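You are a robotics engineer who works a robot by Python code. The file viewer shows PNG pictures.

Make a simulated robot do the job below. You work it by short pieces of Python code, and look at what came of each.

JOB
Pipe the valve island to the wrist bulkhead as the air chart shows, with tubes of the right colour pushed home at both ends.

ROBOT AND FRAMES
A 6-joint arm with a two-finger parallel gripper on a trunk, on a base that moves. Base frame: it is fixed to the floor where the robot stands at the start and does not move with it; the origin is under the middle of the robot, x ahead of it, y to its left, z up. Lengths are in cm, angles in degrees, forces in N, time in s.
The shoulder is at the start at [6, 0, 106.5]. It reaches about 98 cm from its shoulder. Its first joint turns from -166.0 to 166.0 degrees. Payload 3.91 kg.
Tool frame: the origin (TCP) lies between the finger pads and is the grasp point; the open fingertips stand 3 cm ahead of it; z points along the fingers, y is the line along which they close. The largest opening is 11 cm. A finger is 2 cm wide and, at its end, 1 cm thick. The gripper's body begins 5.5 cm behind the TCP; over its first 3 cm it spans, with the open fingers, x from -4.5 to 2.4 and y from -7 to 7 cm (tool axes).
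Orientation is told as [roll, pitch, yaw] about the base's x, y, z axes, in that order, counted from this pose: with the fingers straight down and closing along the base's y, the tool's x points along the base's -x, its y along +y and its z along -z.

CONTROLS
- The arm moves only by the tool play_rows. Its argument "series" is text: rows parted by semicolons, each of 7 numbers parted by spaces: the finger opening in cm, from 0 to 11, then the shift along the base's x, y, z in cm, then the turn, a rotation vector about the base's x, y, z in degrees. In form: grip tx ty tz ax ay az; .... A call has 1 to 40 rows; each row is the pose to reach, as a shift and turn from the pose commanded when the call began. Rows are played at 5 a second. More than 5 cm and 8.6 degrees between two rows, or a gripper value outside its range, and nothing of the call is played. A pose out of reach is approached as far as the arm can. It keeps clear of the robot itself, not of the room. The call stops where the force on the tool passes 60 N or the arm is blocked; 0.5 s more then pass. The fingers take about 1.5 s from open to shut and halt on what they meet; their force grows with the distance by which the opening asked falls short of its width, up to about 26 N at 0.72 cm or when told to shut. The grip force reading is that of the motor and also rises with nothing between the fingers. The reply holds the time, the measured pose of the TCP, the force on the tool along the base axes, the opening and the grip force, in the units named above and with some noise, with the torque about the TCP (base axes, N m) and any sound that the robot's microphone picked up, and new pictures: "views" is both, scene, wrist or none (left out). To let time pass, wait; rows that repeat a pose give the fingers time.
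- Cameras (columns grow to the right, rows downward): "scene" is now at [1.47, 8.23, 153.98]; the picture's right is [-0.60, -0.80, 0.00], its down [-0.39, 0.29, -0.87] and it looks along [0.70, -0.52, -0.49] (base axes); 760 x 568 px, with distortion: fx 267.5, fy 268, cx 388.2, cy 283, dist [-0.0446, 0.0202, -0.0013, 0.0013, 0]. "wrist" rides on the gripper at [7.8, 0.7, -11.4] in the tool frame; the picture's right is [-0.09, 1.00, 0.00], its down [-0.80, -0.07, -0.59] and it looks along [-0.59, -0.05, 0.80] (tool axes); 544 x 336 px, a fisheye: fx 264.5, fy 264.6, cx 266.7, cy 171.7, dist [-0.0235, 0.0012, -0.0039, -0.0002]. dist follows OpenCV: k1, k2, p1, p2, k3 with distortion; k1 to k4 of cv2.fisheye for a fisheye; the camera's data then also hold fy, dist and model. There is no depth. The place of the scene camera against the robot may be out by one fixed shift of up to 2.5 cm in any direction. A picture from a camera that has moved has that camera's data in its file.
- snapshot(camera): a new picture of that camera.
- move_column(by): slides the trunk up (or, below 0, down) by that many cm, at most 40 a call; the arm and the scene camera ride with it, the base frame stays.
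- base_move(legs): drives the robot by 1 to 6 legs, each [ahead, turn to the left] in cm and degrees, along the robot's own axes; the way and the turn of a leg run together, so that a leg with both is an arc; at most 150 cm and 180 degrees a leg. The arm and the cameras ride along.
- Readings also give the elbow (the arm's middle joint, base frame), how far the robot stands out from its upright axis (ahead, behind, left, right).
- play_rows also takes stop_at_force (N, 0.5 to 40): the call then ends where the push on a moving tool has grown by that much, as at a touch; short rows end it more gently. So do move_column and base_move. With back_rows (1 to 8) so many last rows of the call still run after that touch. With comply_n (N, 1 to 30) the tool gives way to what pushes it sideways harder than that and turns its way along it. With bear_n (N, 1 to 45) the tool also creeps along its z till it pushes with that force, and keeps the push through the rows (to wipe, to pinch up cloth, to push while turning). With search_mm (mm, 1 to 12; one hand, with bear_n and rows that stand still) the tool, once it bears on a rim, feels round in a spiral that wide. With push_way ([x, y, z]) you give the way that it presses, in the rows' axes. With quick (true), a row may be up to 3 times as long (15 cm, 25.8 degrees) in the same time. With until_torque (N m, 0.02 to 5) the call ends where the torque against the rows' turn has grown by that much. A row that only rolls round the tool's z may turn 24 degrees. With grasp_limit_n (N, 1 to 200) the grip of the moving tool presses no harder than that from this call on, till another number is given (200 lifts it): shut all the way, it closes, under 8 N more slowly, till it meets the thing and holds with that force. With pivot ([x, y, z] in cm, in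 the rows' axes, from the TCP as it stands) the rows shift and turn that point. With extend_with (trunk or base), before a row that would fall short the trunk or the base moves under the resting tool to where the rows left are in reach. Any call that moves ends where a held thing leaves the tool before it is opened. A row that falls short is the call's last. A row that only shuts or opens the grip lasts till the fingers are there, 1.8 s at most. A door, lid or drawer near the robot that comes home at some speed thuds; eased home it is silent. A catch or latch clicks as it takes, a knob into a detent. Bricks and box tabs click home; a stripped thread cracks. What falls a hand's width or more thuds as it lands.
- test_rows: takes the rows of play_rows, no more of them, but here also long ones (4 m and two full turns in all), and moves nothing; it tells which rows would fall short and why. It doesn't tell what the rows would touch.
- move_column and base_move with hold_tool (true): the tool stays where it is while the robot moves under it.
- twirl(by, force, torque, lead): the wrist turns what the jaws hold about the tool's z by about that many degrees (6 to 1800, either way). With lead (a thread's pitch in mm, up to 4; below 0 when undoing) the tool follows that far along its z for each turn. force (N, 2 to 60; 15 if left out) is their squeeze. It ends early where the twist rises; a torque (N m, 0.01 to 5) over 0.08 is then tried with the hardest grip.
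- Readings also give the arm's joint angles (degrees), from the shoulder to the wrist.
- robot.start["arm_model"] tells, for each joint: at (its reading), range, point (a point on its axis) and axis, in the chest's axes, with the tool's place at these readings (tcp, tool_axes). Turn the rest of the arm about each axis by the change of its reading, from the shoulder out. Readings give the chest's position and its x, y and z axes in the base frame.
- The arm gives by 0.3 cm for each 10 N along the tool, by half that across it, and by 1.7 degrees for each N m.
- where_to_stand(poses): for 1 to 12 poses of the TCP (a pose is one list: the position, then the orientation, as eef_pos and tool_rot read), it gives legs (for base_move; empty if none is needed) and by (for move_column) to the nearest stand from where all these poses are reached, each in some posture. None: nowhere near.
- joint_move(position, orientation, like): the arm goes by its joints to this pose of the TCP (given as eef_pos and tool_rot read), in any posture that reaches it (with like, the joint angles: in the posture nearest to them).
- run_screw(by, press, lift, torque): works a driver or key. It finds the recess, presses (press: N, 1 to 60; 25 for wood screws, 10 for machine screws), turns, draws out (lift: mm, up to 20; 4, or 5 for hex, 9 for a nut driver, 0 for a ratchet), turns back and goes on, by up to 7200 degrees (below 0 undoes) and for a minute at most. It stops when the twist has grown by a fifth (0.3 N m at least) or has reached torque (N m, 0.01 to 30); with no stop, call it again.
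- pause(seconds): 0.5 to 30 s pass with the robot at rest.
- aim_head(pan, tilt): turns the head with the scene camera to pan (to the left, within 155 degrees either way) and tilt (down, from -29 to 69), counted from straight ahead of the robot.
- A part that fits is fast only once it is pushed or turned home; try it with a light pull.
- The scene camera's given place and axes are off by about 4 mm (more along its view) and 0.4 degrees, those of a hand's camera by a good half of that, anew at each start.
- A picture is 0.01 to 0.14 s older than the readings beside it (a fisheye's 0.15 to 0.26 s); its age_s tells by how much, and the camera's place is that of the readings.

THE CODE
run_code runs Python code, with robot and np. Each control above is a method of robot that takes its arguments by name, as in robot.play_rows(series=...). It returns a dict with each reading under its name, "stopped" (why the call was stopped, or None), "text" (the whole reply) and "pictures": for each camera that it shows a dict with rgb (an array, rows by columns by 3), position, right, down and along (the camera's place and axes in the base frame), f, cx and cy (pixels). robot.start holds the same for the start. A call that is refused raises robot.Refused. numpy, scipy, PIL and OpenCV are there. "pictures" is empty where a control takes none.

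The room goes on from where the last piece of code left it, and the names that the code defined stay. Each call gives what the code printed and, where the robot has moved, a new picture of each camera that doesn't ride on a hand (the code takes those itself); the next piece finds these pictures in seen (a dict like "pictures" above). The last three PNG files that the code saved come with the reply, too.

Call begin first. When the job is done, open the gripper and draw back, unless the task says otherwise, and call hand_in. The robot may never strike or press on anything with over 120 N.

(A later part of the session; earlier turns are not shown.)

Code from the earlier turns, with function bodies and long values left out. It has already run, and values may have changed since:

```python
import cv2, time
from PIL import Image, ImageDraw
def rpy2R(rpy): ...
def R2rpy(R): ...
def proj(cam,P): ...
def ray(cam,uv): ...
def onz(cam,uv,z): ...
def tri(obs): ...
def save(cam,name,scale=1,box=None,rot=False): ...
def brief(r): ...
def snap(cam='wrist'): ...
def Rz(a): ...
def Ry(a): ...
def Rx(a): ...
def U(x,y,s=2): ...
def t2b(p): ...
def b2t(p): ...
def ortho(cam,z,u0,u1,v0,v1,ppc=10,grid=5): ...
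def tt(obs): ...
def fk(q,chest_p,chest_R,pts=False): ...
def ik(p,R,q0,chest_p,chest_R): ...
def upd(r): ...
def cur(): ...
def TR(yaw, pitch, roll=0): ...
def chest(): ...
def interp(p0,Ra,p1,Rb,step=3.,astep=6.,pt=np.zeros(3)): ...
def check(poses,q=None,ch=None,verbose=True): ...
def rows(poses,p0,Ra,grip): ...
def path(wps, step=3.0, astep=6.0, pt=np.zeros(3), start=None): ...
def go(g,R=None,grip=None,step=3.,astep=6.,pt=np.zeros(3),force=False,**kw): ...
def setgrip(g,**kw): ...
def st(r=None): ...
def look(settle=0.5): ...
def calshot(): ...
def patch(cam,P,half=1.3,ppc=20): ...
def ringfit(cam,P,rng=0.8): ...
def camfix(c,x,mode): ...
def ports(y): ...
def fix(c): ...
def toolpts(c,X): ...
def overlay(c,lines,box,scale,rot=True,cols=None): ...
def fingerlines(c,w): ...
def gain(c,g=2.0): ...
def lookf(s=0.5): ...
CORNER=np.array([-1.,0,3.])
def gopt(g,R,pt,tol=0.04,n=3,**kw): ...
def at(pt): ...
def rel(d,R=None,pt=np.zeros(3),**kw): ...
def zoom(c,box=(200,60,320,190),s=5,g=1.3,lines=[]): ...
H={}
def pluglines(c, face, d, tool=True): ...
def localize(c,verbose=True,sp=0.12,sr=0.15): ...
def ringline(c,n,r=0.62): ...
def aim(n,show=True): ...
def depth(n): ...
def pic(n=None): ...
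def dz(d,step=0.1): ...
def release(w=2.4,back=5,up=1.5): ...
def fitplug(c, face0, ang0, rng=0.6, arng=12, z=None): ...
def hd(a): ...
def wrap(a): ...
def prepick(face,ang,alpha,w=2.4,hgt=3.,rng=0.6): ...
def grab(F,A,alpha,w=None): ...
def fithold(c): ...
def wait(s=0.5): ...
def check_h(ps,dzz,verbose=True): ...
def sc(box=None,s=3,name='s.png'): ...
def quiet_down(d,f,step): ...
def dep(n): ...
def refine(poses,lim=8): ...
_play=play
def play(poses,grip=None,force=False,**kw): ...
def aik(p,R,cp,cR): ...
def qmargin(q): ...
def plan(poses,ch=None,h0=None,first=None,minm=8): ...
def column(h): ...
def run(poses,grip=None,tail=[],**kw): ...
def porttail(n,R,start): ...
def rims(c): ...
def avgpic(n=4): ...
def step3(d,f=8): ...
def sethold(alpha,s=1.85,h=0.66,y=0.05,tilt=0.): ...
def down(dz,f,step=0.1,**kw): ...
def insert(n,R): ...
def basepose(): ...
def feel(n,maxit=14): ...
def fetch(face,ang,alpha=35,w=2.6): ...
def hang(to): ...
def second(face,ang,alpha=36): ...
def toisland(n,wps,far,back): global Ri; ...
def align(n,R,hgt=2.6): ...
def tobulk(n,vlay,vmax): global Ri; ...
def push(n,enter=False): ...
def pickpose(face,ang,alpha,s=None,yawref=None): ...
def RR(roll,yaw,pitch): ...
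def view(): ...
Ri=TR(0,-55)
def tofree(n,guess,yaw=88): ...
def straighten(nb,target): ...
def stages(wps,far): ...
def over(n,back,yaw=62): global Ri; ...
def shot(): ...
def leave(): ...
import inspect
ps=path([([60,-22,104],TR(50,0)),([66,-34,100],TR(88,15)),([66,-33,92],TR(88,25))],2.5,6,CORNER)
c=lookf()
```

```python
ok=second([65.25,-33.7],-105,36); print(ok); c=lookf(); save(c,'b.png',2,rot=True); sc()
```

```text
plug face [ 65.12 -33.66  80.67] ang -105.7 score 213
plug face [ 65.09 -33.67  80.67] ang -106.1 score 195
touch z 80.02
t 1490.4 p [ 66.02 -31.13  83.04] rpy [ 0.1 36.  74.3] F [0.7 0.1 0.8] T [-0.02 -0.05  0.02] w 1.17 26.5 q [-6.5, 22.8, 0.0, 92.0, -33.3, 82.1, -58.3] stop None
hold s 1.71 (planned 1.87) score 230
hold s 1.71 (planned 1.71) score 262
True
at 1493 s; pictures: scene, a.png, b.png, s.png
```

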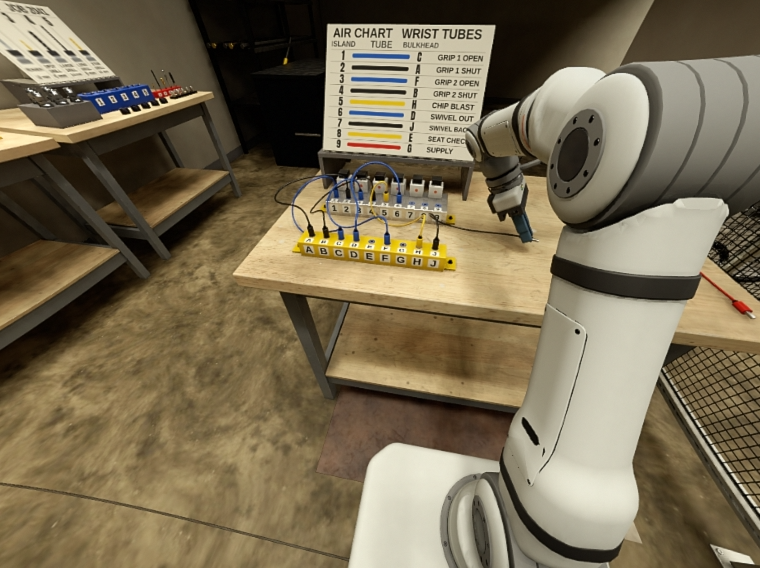

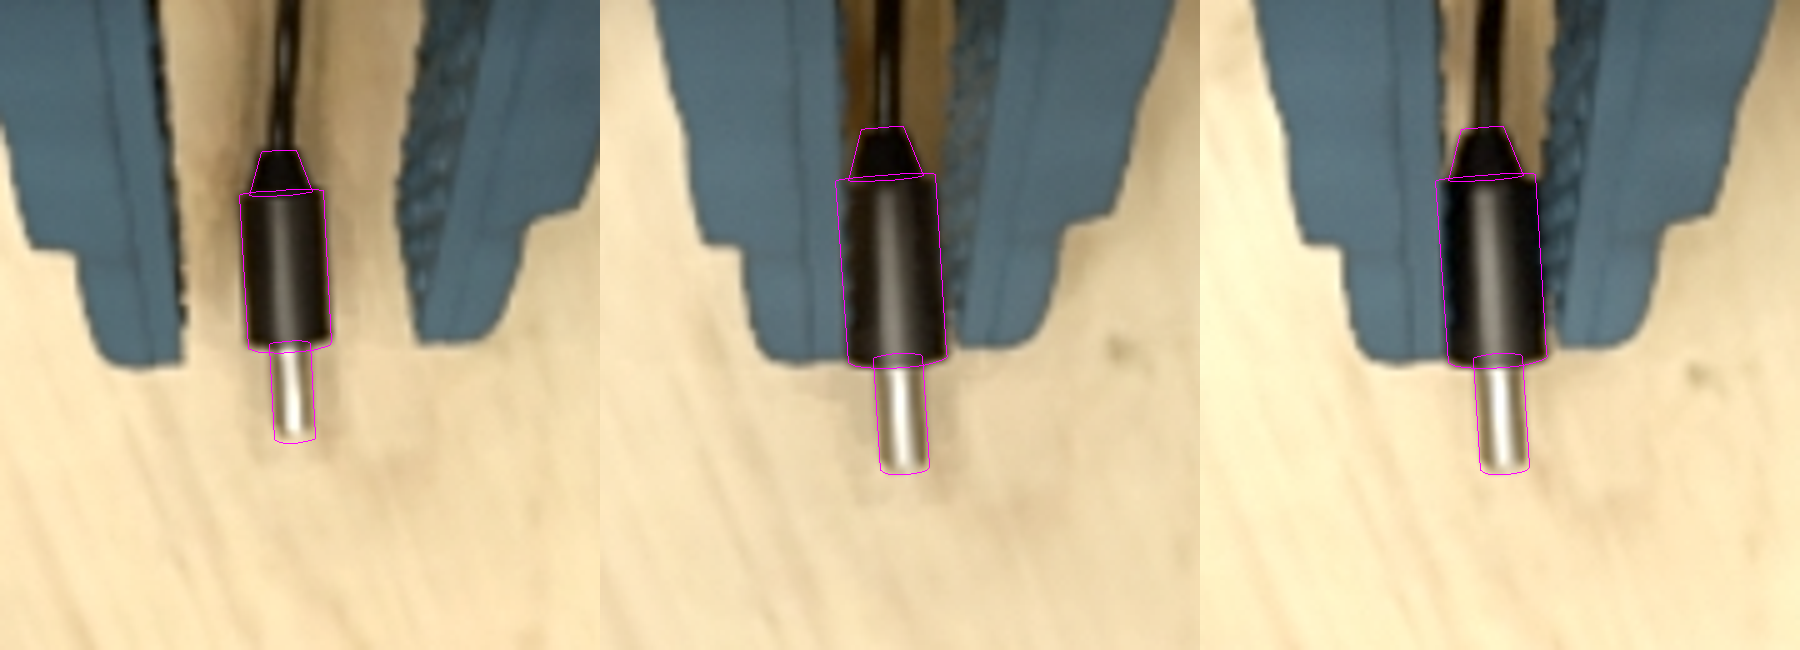

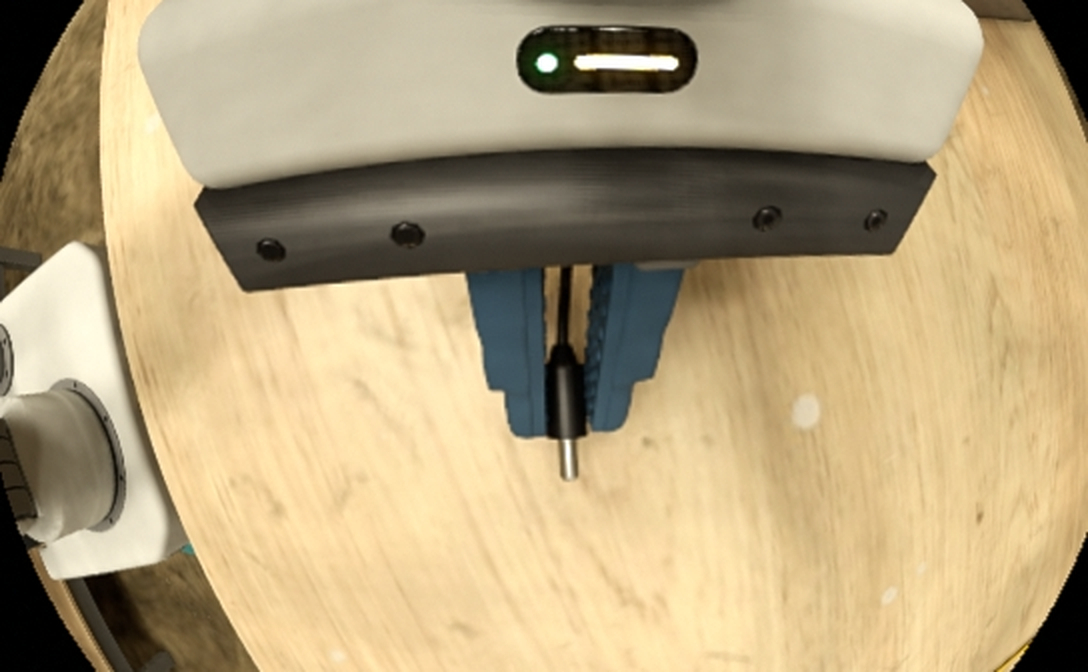

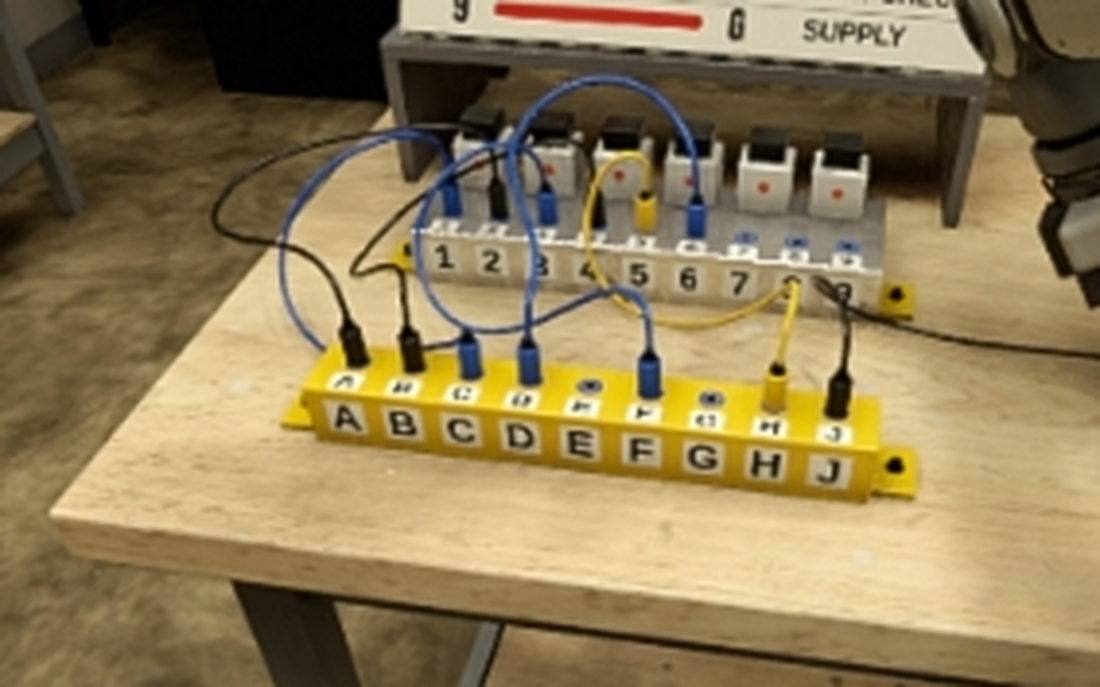

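```python
zs=[]
for wp in [([68,-24,95],TR(85,12)),([74,-16,104],TR(100,-25)),([77.5,-6,104],TR(106,-45)),([77,1,101],TR(104,-52))]:
    r=run(path([wp],1.2,4,H['tip'])); wait(0.5); st(); shot()
Image.fromarray(np.hstack(zs)).save('a.png')
```

```text
plan [76] cost 0.2 margin 18
t 1497.1 p [ 68.4  -21.3   98.95] rpy [-0.2 11.9 85.1] F [-0.  -0.5  0.1] T [-0.01  0.03 -0.02] w 1.17 25.6 q [-9.0, 20.1, 0.0, 65.6, -11.7, 96.9, -77.2] stop None
plan [92] cost 3.5 margin 23
t 1504.1 p [ 74.09 -16.12 108.79] rpy [  0.2 -25.2  99.5] F [-0.1 -0.3 -0.2] T [-0.02  0.    0.01] w 1.17 26.3 q [-0.8, 29.6, 0.0, 61.3, 24.8, 93.2, -98.4] stop None
plan [91] cost 0.7 margin 15
t 1507.4 p [ 77.92  -7.65 108.33] rpy [ -0.1 -44.6 106.5] F [ 0.5 -0.2 -0.3] T [-0.05 -0.02  0.  ] w 1.17 26.1 q [-3.5, 42.3, 0.0, 46.4, 44.1, 99.9, -98.4] stop None
plan [91] cost 0.3 margin 17
t 1510.2 p [ 77.54  -1.21 105.22] rpy [ -0.1 -52.4 103.9] F [-0.1  0.  -0.2] T [-0.02  0.02 -0.02] w 1.17 26.0 q [-7.5, 41.7, 0.0, 55.6, 52.0, 90.7, -99.8] stop None
at 1511 s; pictures: scene
```

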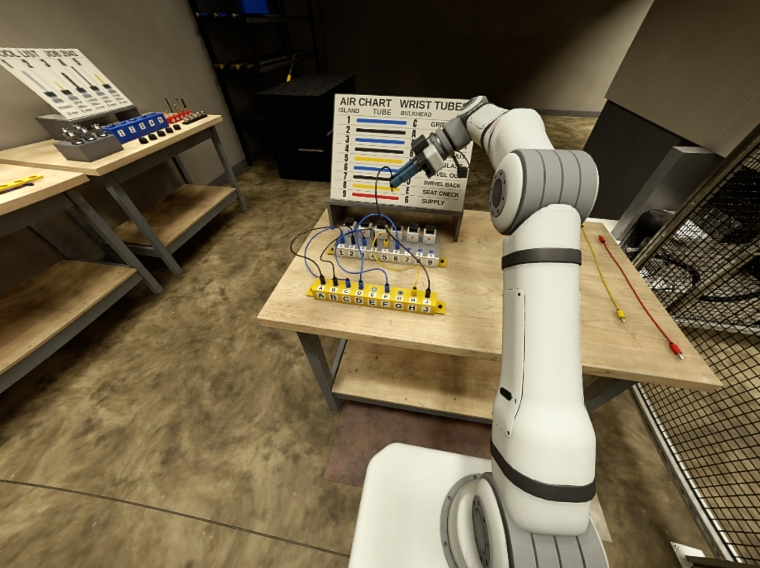

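View a.png

```text
The path a.png is not an absolute path, it should start with `/`. Maybe you meant /a.png?
```

```python
Image.fromarray(np.hstack(zs)).save('d.png'); sc((280,130,480,330))
```

```text
at 1511 s; pictures: s.png
```

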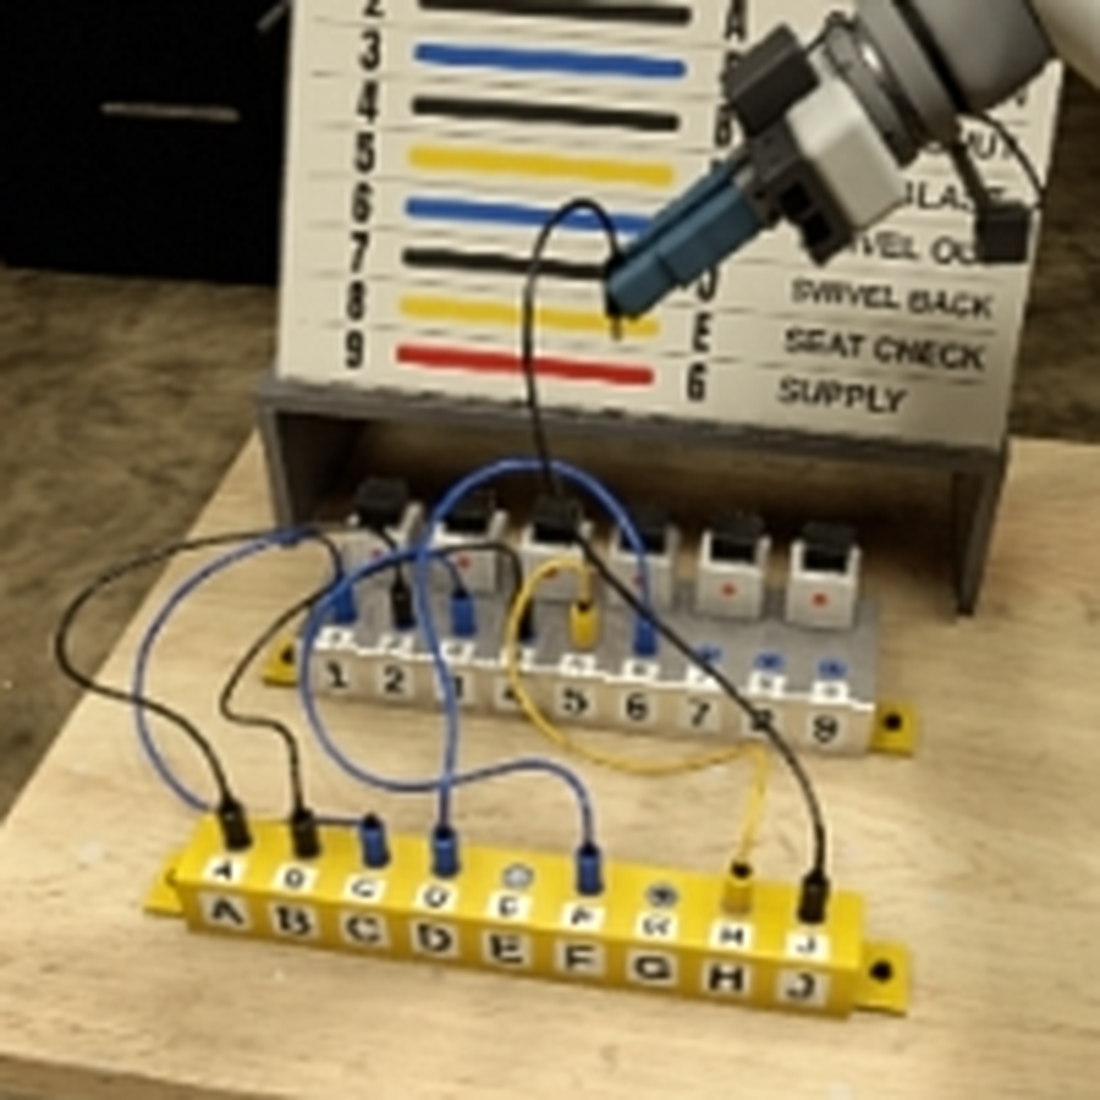

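```python
over('7',[76.5,-1.5,100])
```

```text
plan [91] cost 0.0 margin 28
t 1515.4 p [74.61 -6.31 92.81] rpy [  0.4 -53.7  62.1] F [-0.1 -0.1 -0.3] T [-0.02  0.02  0.01] w 1.17 25.8 q [-5.0, 26.0, 0.0, 103.8, 75.3, 44.8, -112.5] stop None
rings 78E corr [ 0.03 -0.06 -0.04 -0.    0.01 -0.01] rms px 0.02
tip - port [0.03 0.1  4.63] axis [-0.006 -0.003 -1.   ]
at 1516 s; pictures: scene, b.png, s.png, a.png
```

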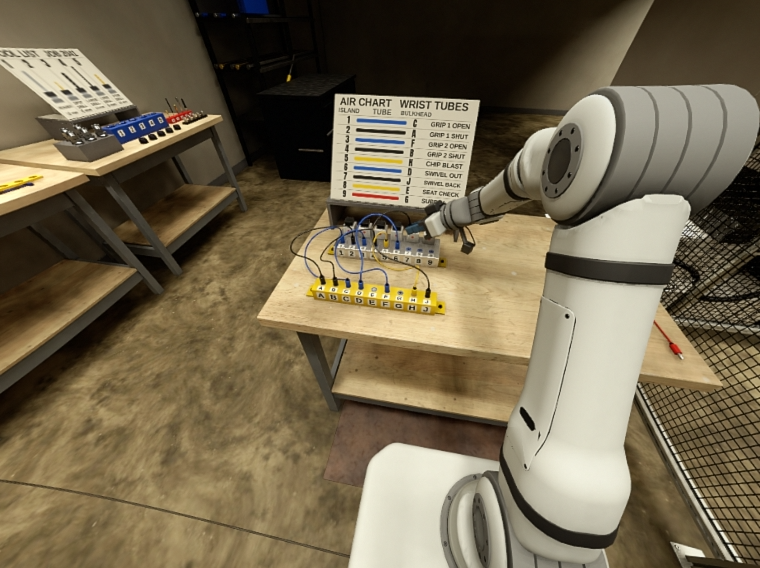

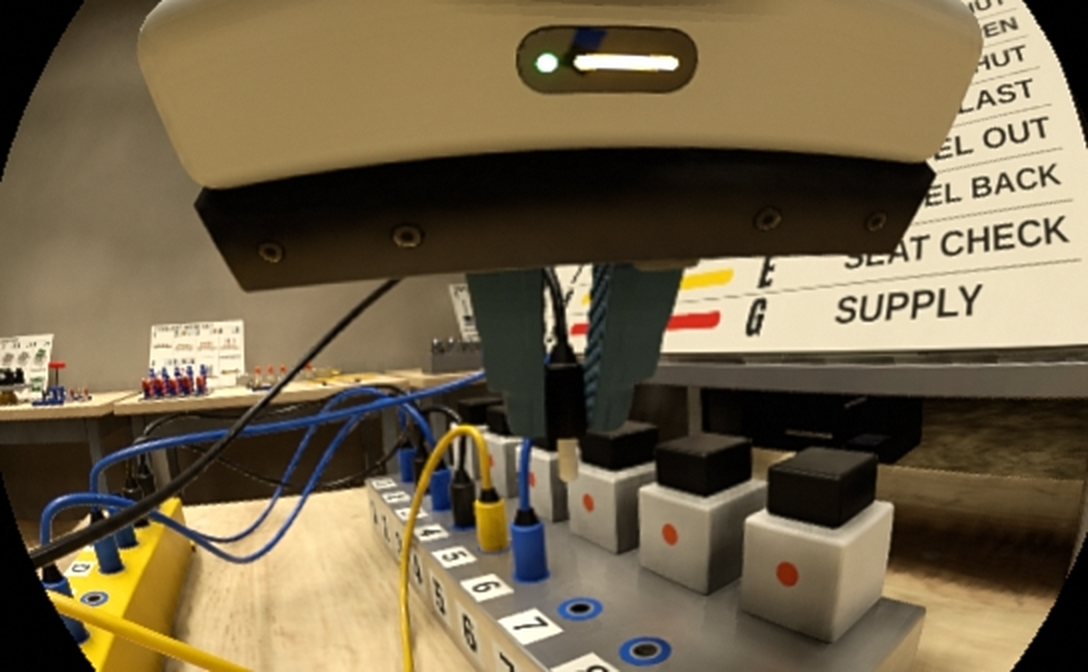

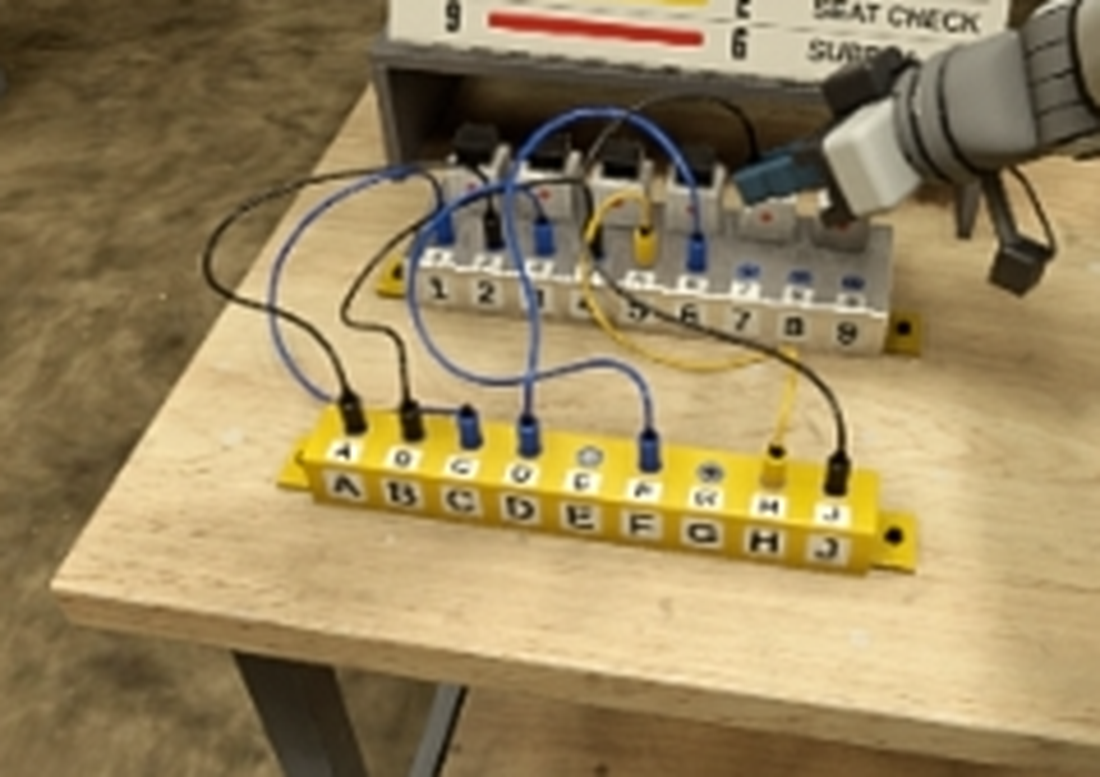

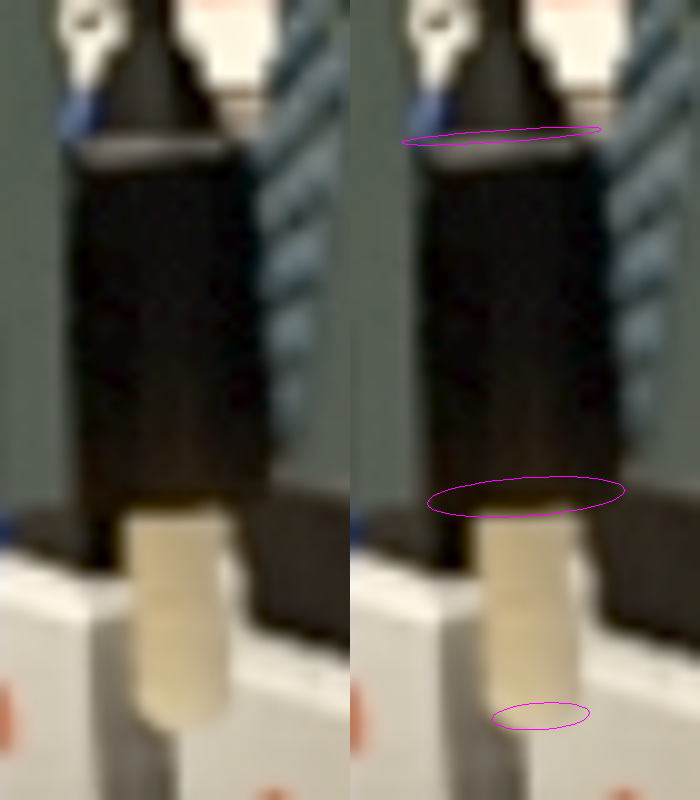

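```python
ok=insert('7',Ri); print(ok)
```

```text
rings 78E corr [ 0.03 -0.06 -0.03 -0.    0.01 -0.  ] rms px 0.02
tip - port [0.03 0.1  4.63] axis [-0.006 -0.003 -1.   ]
rings 789E corr [ 0.01  0.02 -0.01  0.03 -0.02 -0.04] rms px 0.07
err [ 0.1  -0.03  2.56]
above port [0.04 0.03 0.33] [-0.1  0.1 -0.2]
touch False [] [-1.1  2.9  2.2] [ 0.07 -0.04 -0.31]
 feel False [] [-0.3  1.1  3.6] [-0.04 -0.07 -0.6 ]
 feel False [] [-0.4  0.8  4.5] [-0.03 -0.08 -0.64]
 feel False [] [-0.2 -1.2  3.1] [ 0.16  0.   -0.83]
push False [] [ 0.1 -1.1  5.6] [ 0.1  -0.17 -0.86]
push False [] [ 0.5 -0.8  9. ] [ 0.02 -0.02 -0.91]
push False [] [ 0.1 -0.9 11.3] [ 0.19  0.03 -1.06]
push False ['heard: snap'] [ 0.2 -0.9  9.7] [ 0.15  0.   -1.41]
seat False [] [-0.1 -0.9 12.5] [ 0.05 -0.12 -1.58]
pull [-2.2 -3.7 -6. ] moved 0.07
seated
True
at 1549 s; pictures: scene, a.png, b.png
```

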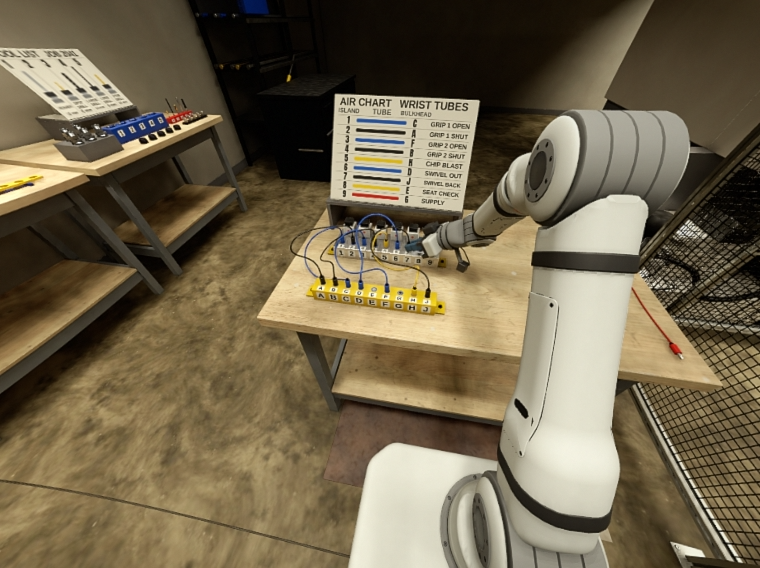

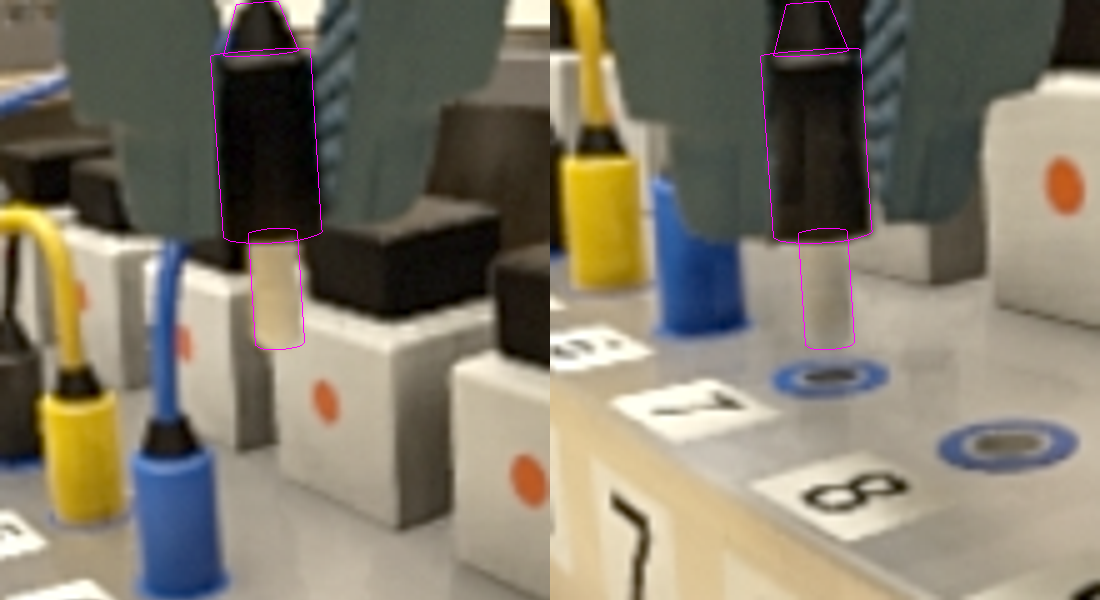

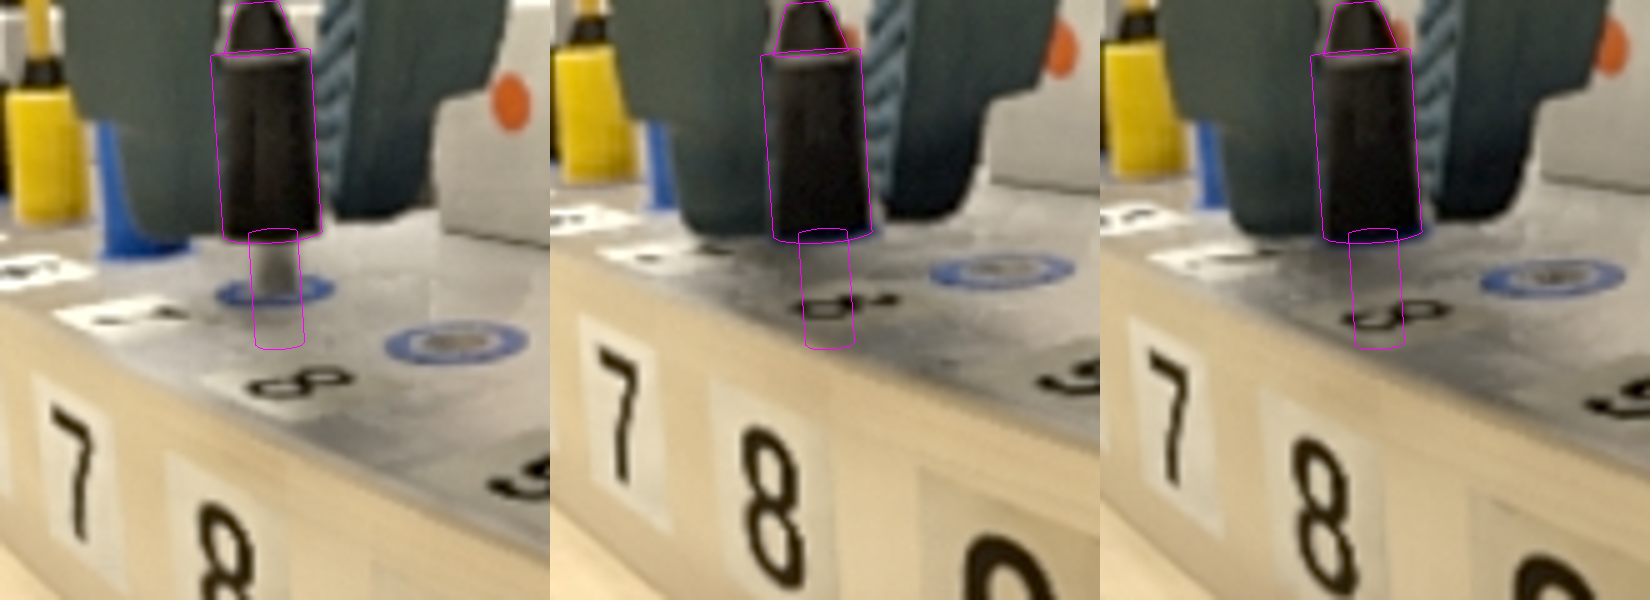

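```python
c=leave(); sc()
```

```text
t 1553.1 p [73.26 -9.11 90.85] rpy [ -0.2 -54.3  62. ] F [-0.2 -0.2  0.1] T [0.02 0.02 0.02] w 2.18 0.1 q [-2.1, 25.7, 0.0, 108.4, 79.0, 45.7, -119.7] stop None
  >> joints allow a turn about the tool's z of: [290.0, -50.0]
plan [91] cost 0.0 margin 39
at 1560 s; pictures: scene, c.png, s.png
```

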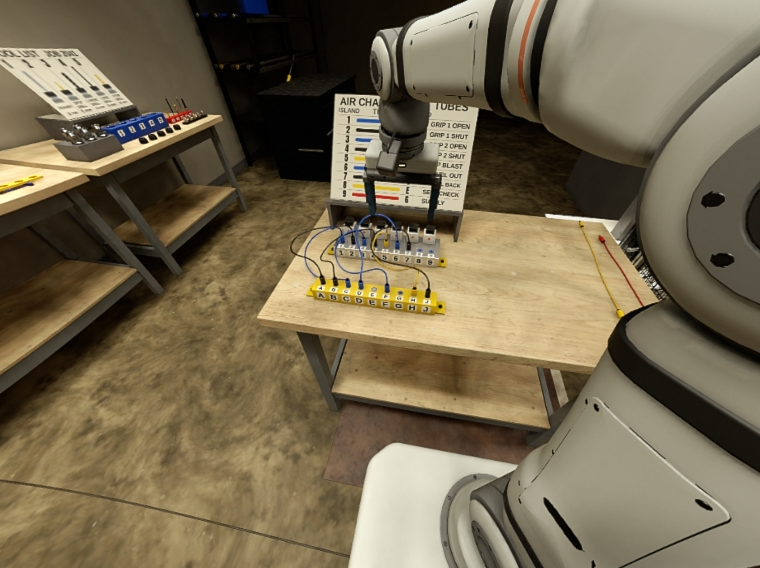

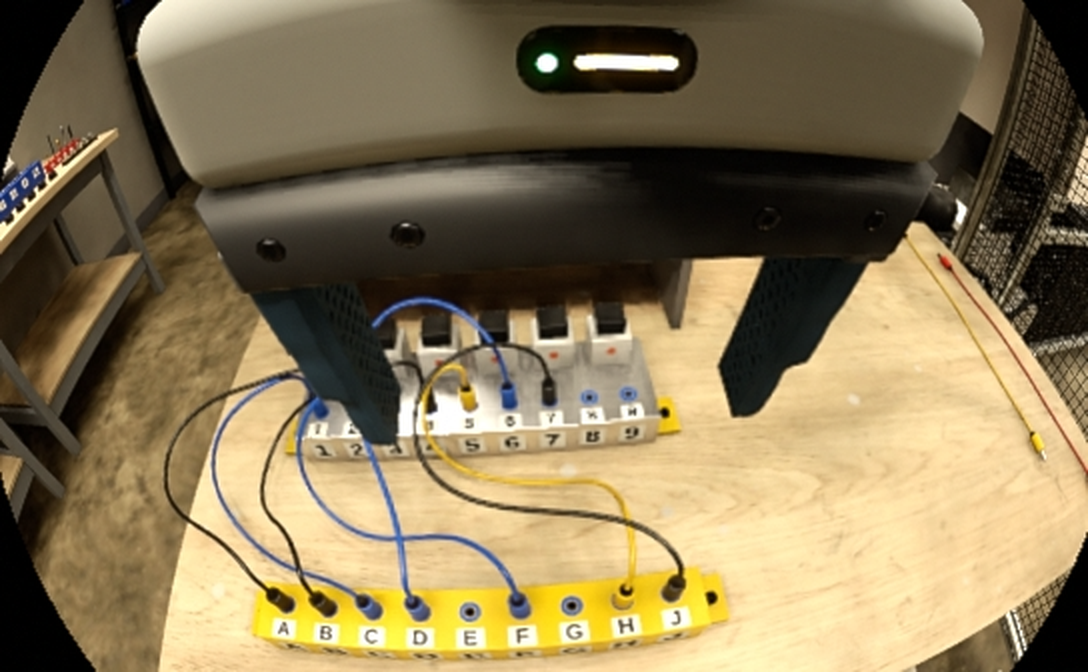

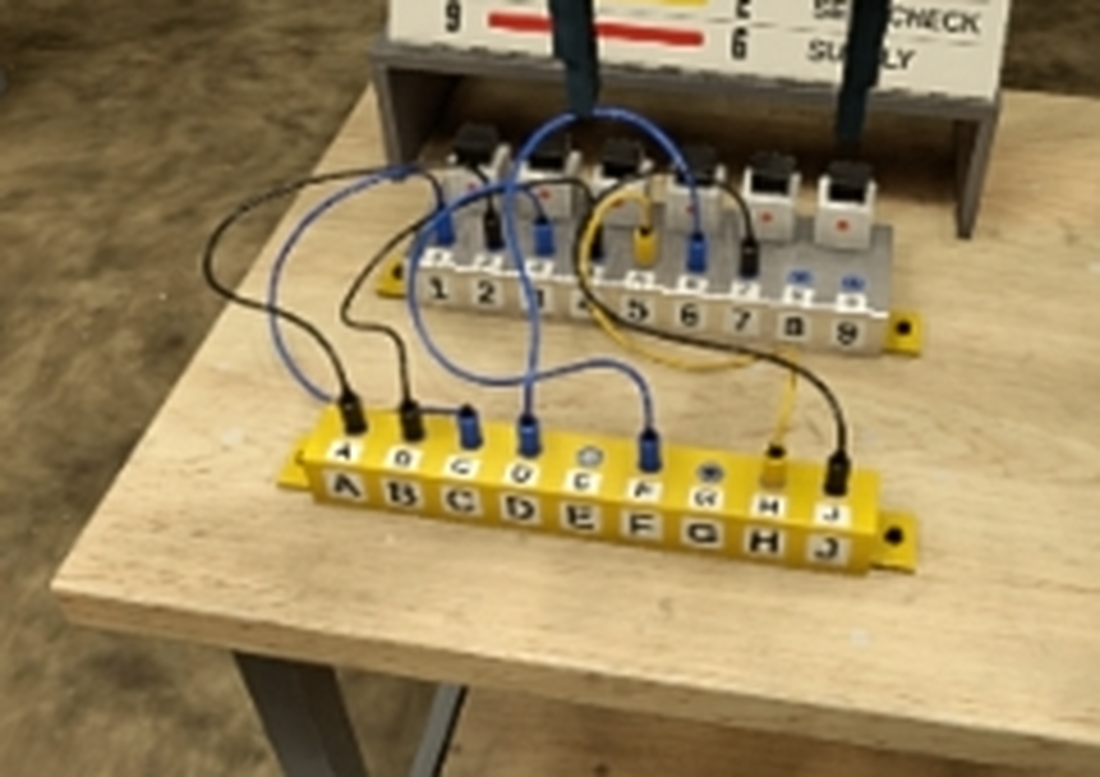

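```python
ok=fetch([61.5,-60.8],175); print(ok); st()
if ok: c=hang([58,-27.5])
```

```text
plan [91] cost 1.4 margin 13
[ 61.622 -60.572  80.67 ] 175.4244153805746 71.48021604452923
plug face [ 61.62 -60.63  80.67] ang 174.9 score 74
plug face [ 61.67 -60.68  80.67] ang 173.9 score 78
touch z 79.93
t 1576.2 p [ 64.37 -60.96  83.01] rpy [ 0.  35.3 -4.9] F [-0.5  0.2  1.1] T [-0.03 -0.   -0.01] w 1.16 25.7 q [30.9, 55.7, 0.0, 57.1, -14.9, 99.2, -24.3] stop None
hold s 1.79 (planned 1.89) score 59
hold s 1.77 (planned 1.79) score 81
True
t 1578.2 p [ 64.5  -60.91  86.03] rpy [-0.1 35.2 -4.7] F [-0.  -0.3  0.2] T [-0.04  0.03  0.  ] w 1.16 25.6 q [30.9, 54.2, 0.0, 55.5, -15.1, 102.2, -25.2] stop None
plan [91, 106] cost 3.6 margin 13
plan [107] cost 0.0 margin 27
t 1597.7 p [ 59.1  -27.67 129.65] rpy [  0.3 -10.1  -0.4] F [ 0.1  0.3 -0.2] T [0.   0.02 0.  ] w 1.16 25.9 q [3.1, -0.9, 0.0, 92.0, 0.8, 78.8, -2.9] stop None
at 1598 s; pictures: scene, a.png, b.png
```

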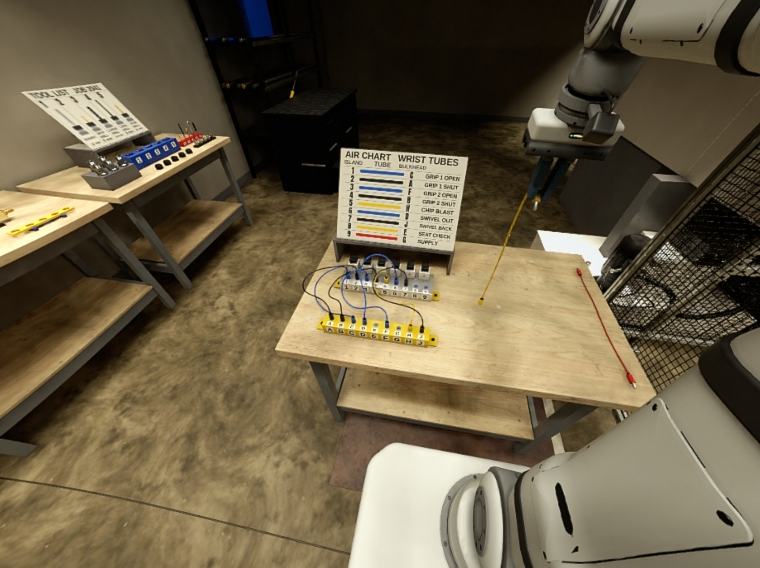

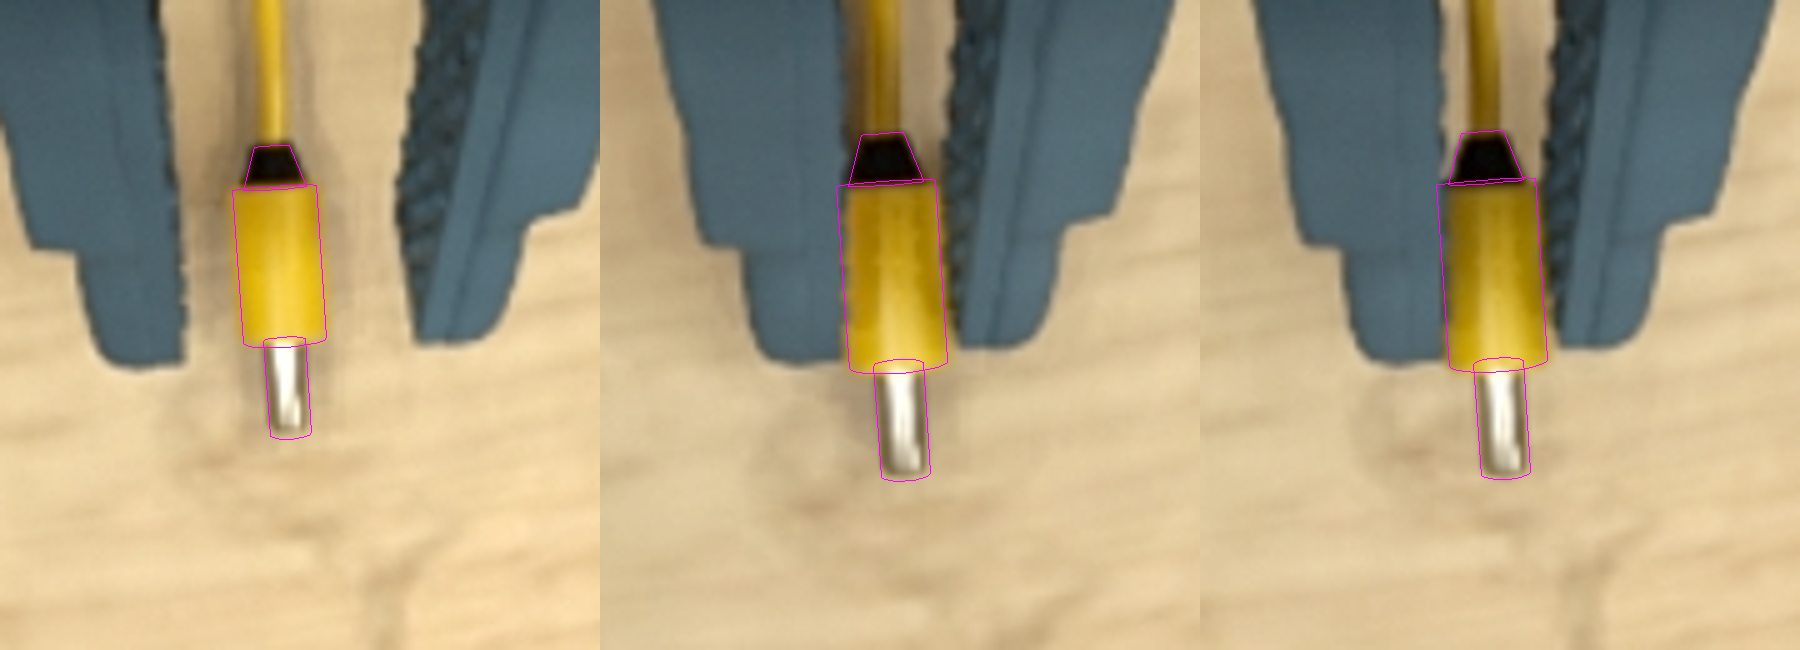

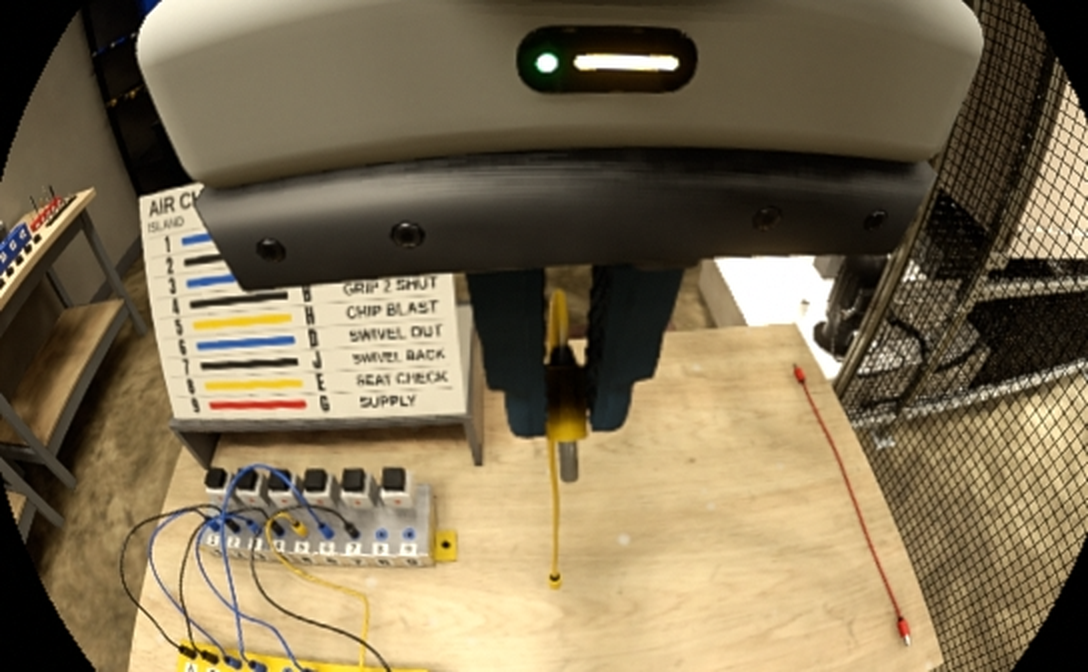

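```python
wait(2)
c=lookf(); s=snap('scene')
def findy(cam,box):
    im=cam['rgb'].astype(float); x0,y0,x1,y1=box; sub=im[y0:y1,x0:x1]
    m=((sub[...,0]+sub[...,1])/2-sub[...,2])/(sub[...,0]+10); m=cv2.GaussianBlur(m,(0,0),1.5); j,i=np.unravel_index(m.argmax(),m.shape); return np.array([x0+i,y0+j],float)
u0=np.array(U(556,583)).ravel().astype(int); a=findy(c,(u0[0]-15,u0[1]-15,u0[0]+15,u0[1]+15)); b=findy(s,(465,290,497,315)); print(u0,a,b)
for z in (82,84,86,88,90): print(z,np.round(b2t(onz(c,a,z)[0]),1),np.round(b2t(onz(s,b,z)[0]),1))
```

```text
[265  44] [264.  41.] [481. 304.]
82 [ 68.6 -27.9  82. ] [ 75.4 -29.6  82. ]
84 [ 67.9 -27.8  84. ] [ 73.5 -29.   84. ]
86 [ 67.3 -27.8  86. ] [ 71.7 -28.4  86. ]
88 [ 66.6 -27.7  88. ] [ 69.8 -27.8  88. ]
90 [ 66.  -27.7  90. ] [ 68.  -27.2  90. ]
at 1602 s; pictures: scene
```

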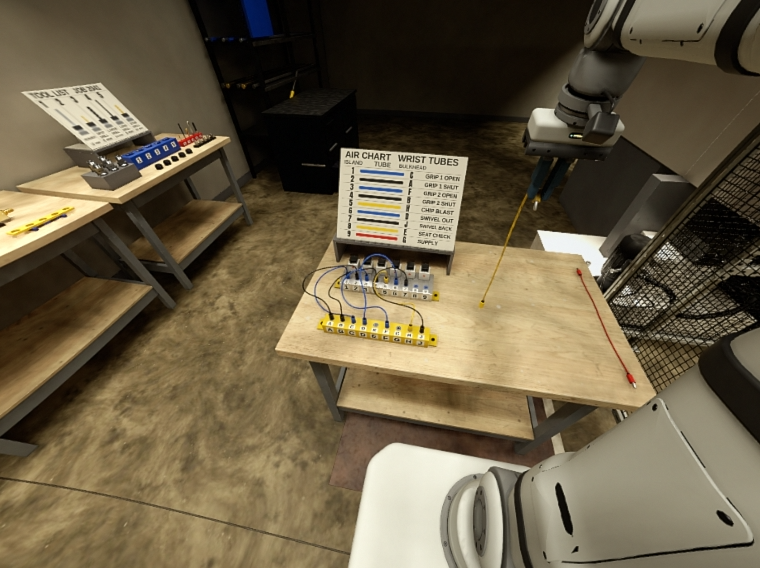

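```python
tobulk('E',-27.5,-2.5)
```

```text
plan [107] cost 0.3 margin 19
plan [80] cost 3.9 margin 19
t 1618.8 p [55.4   2.31 92.65] rpy [  0.  -54.8   0.2] F [ 0.4 -0.1 -0.3] T [ 0.04 -0.01  0.  ] w 1.16 25.6 q [-50.2, -2.3, 0.0, 122.3, -69.3, 42.0, 97.5] stop None
rings EG corr [-0.04 -0.06  0.02 -0.01  0.01 -0.01] rms px 0.03
tip - port [ 0.03 -0.04  4.49] axis [-0.004 -0.    -1.   ]
at 1619 s; pictures: scene, b.png, s.png
```

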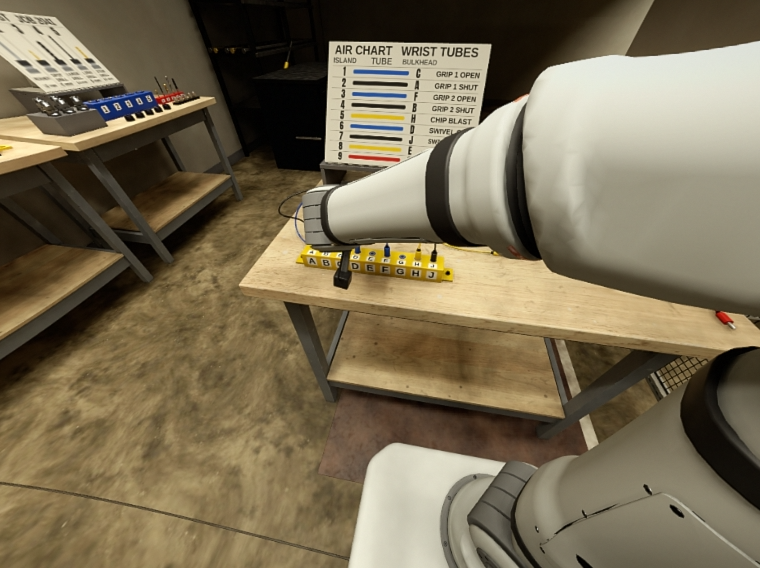

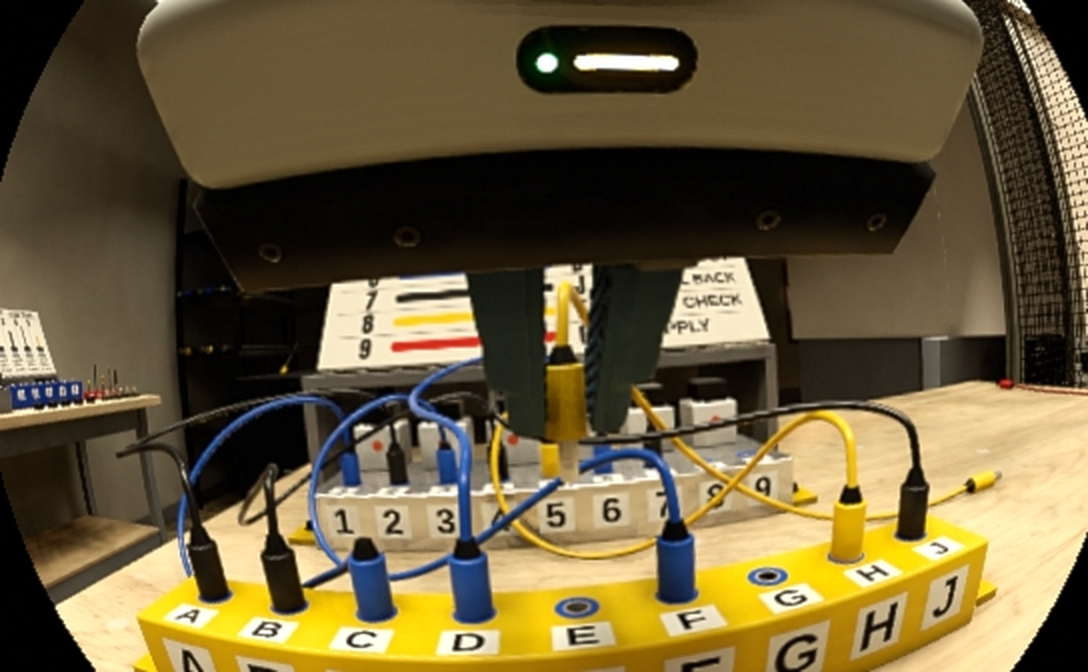

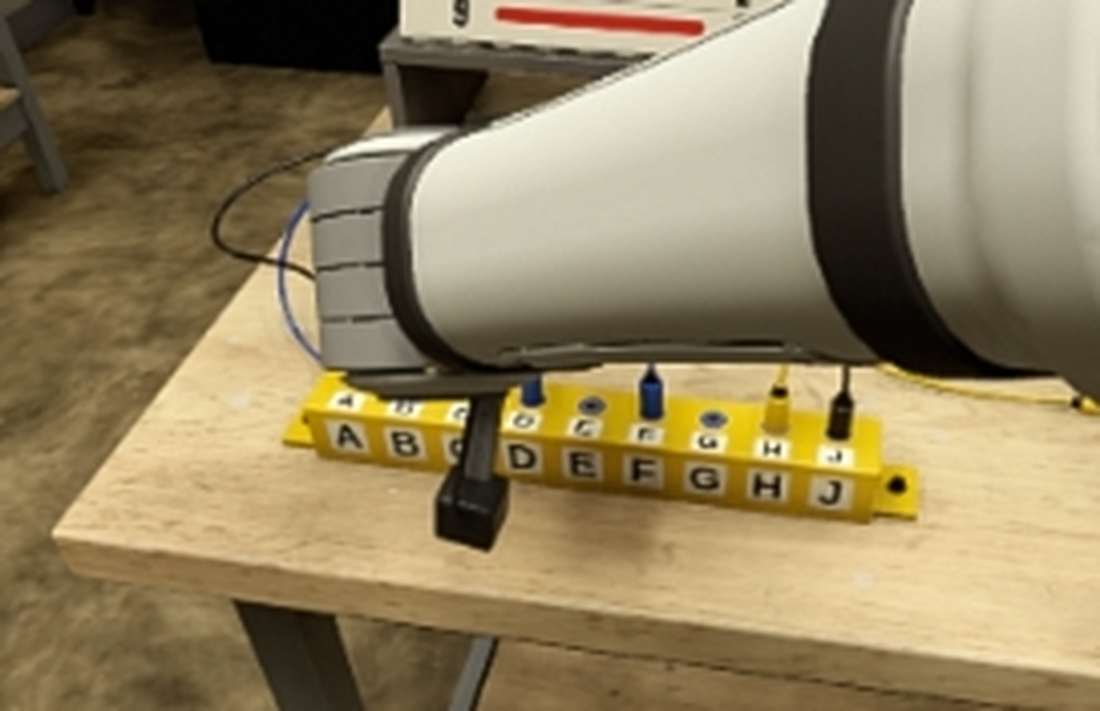

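```python
c=lookf(); print(b2t(onz(c,U(995,479),80.67)[0]))
ok=insert('E',Ri); print(ok)
```

```text
[ 66.945 -28.44   80.67 ]
rings EG corr [-0.04 -0.06  0.01 -0.    0.01 -0.01] rms px 0.03
tip - port [ 0.04 -0.05  4.48] axis [-0.004 -0.    -1.   ]
rings EG corr [ 0.06 -0.    0.25 -0.02 -0.01  0.  ] rms px 0.03
err [-0.03 -0.07  2.63]
above port [0.15 0.07 0.37] [-0.  -0.2 -0.2]
touch False [] [-2.3 -0.8  3.8] [ 0.1   0.04 -0.25]
 feel False [] [ 0.2 -0.2  4.5] [-0.04  0.05 -0.38]
 feel False [] [0.2 0.2 3.1] [ 0.12  0.12 -0.49]
 feel False [] [-0.3  1.6  4.5] [ 0.14 -0.07 -0.65]
 feel False [] [-0.1 -0.4  6.1] [-0.    0.04 -0.67]
push False [] [ 0.9 -0.8  9. ] [ 0.07  0.03 -0.86]
push False [] [-1.4 -1.1 13.1] [ 0.03 -0.01 -0.99]
push False ['heard: snap'] [ 0.6 -1.1 10.4] [ 0.02 -0.03 -1.17]
seat False [] [ 0.5 -0.6 11.3] [ 0.03  0.05 -1.3 ]
pull [-3.   0.  -6.2] moved 0.13
seated
True
at 1653 s; pictures: scene, a.png, b.png
```

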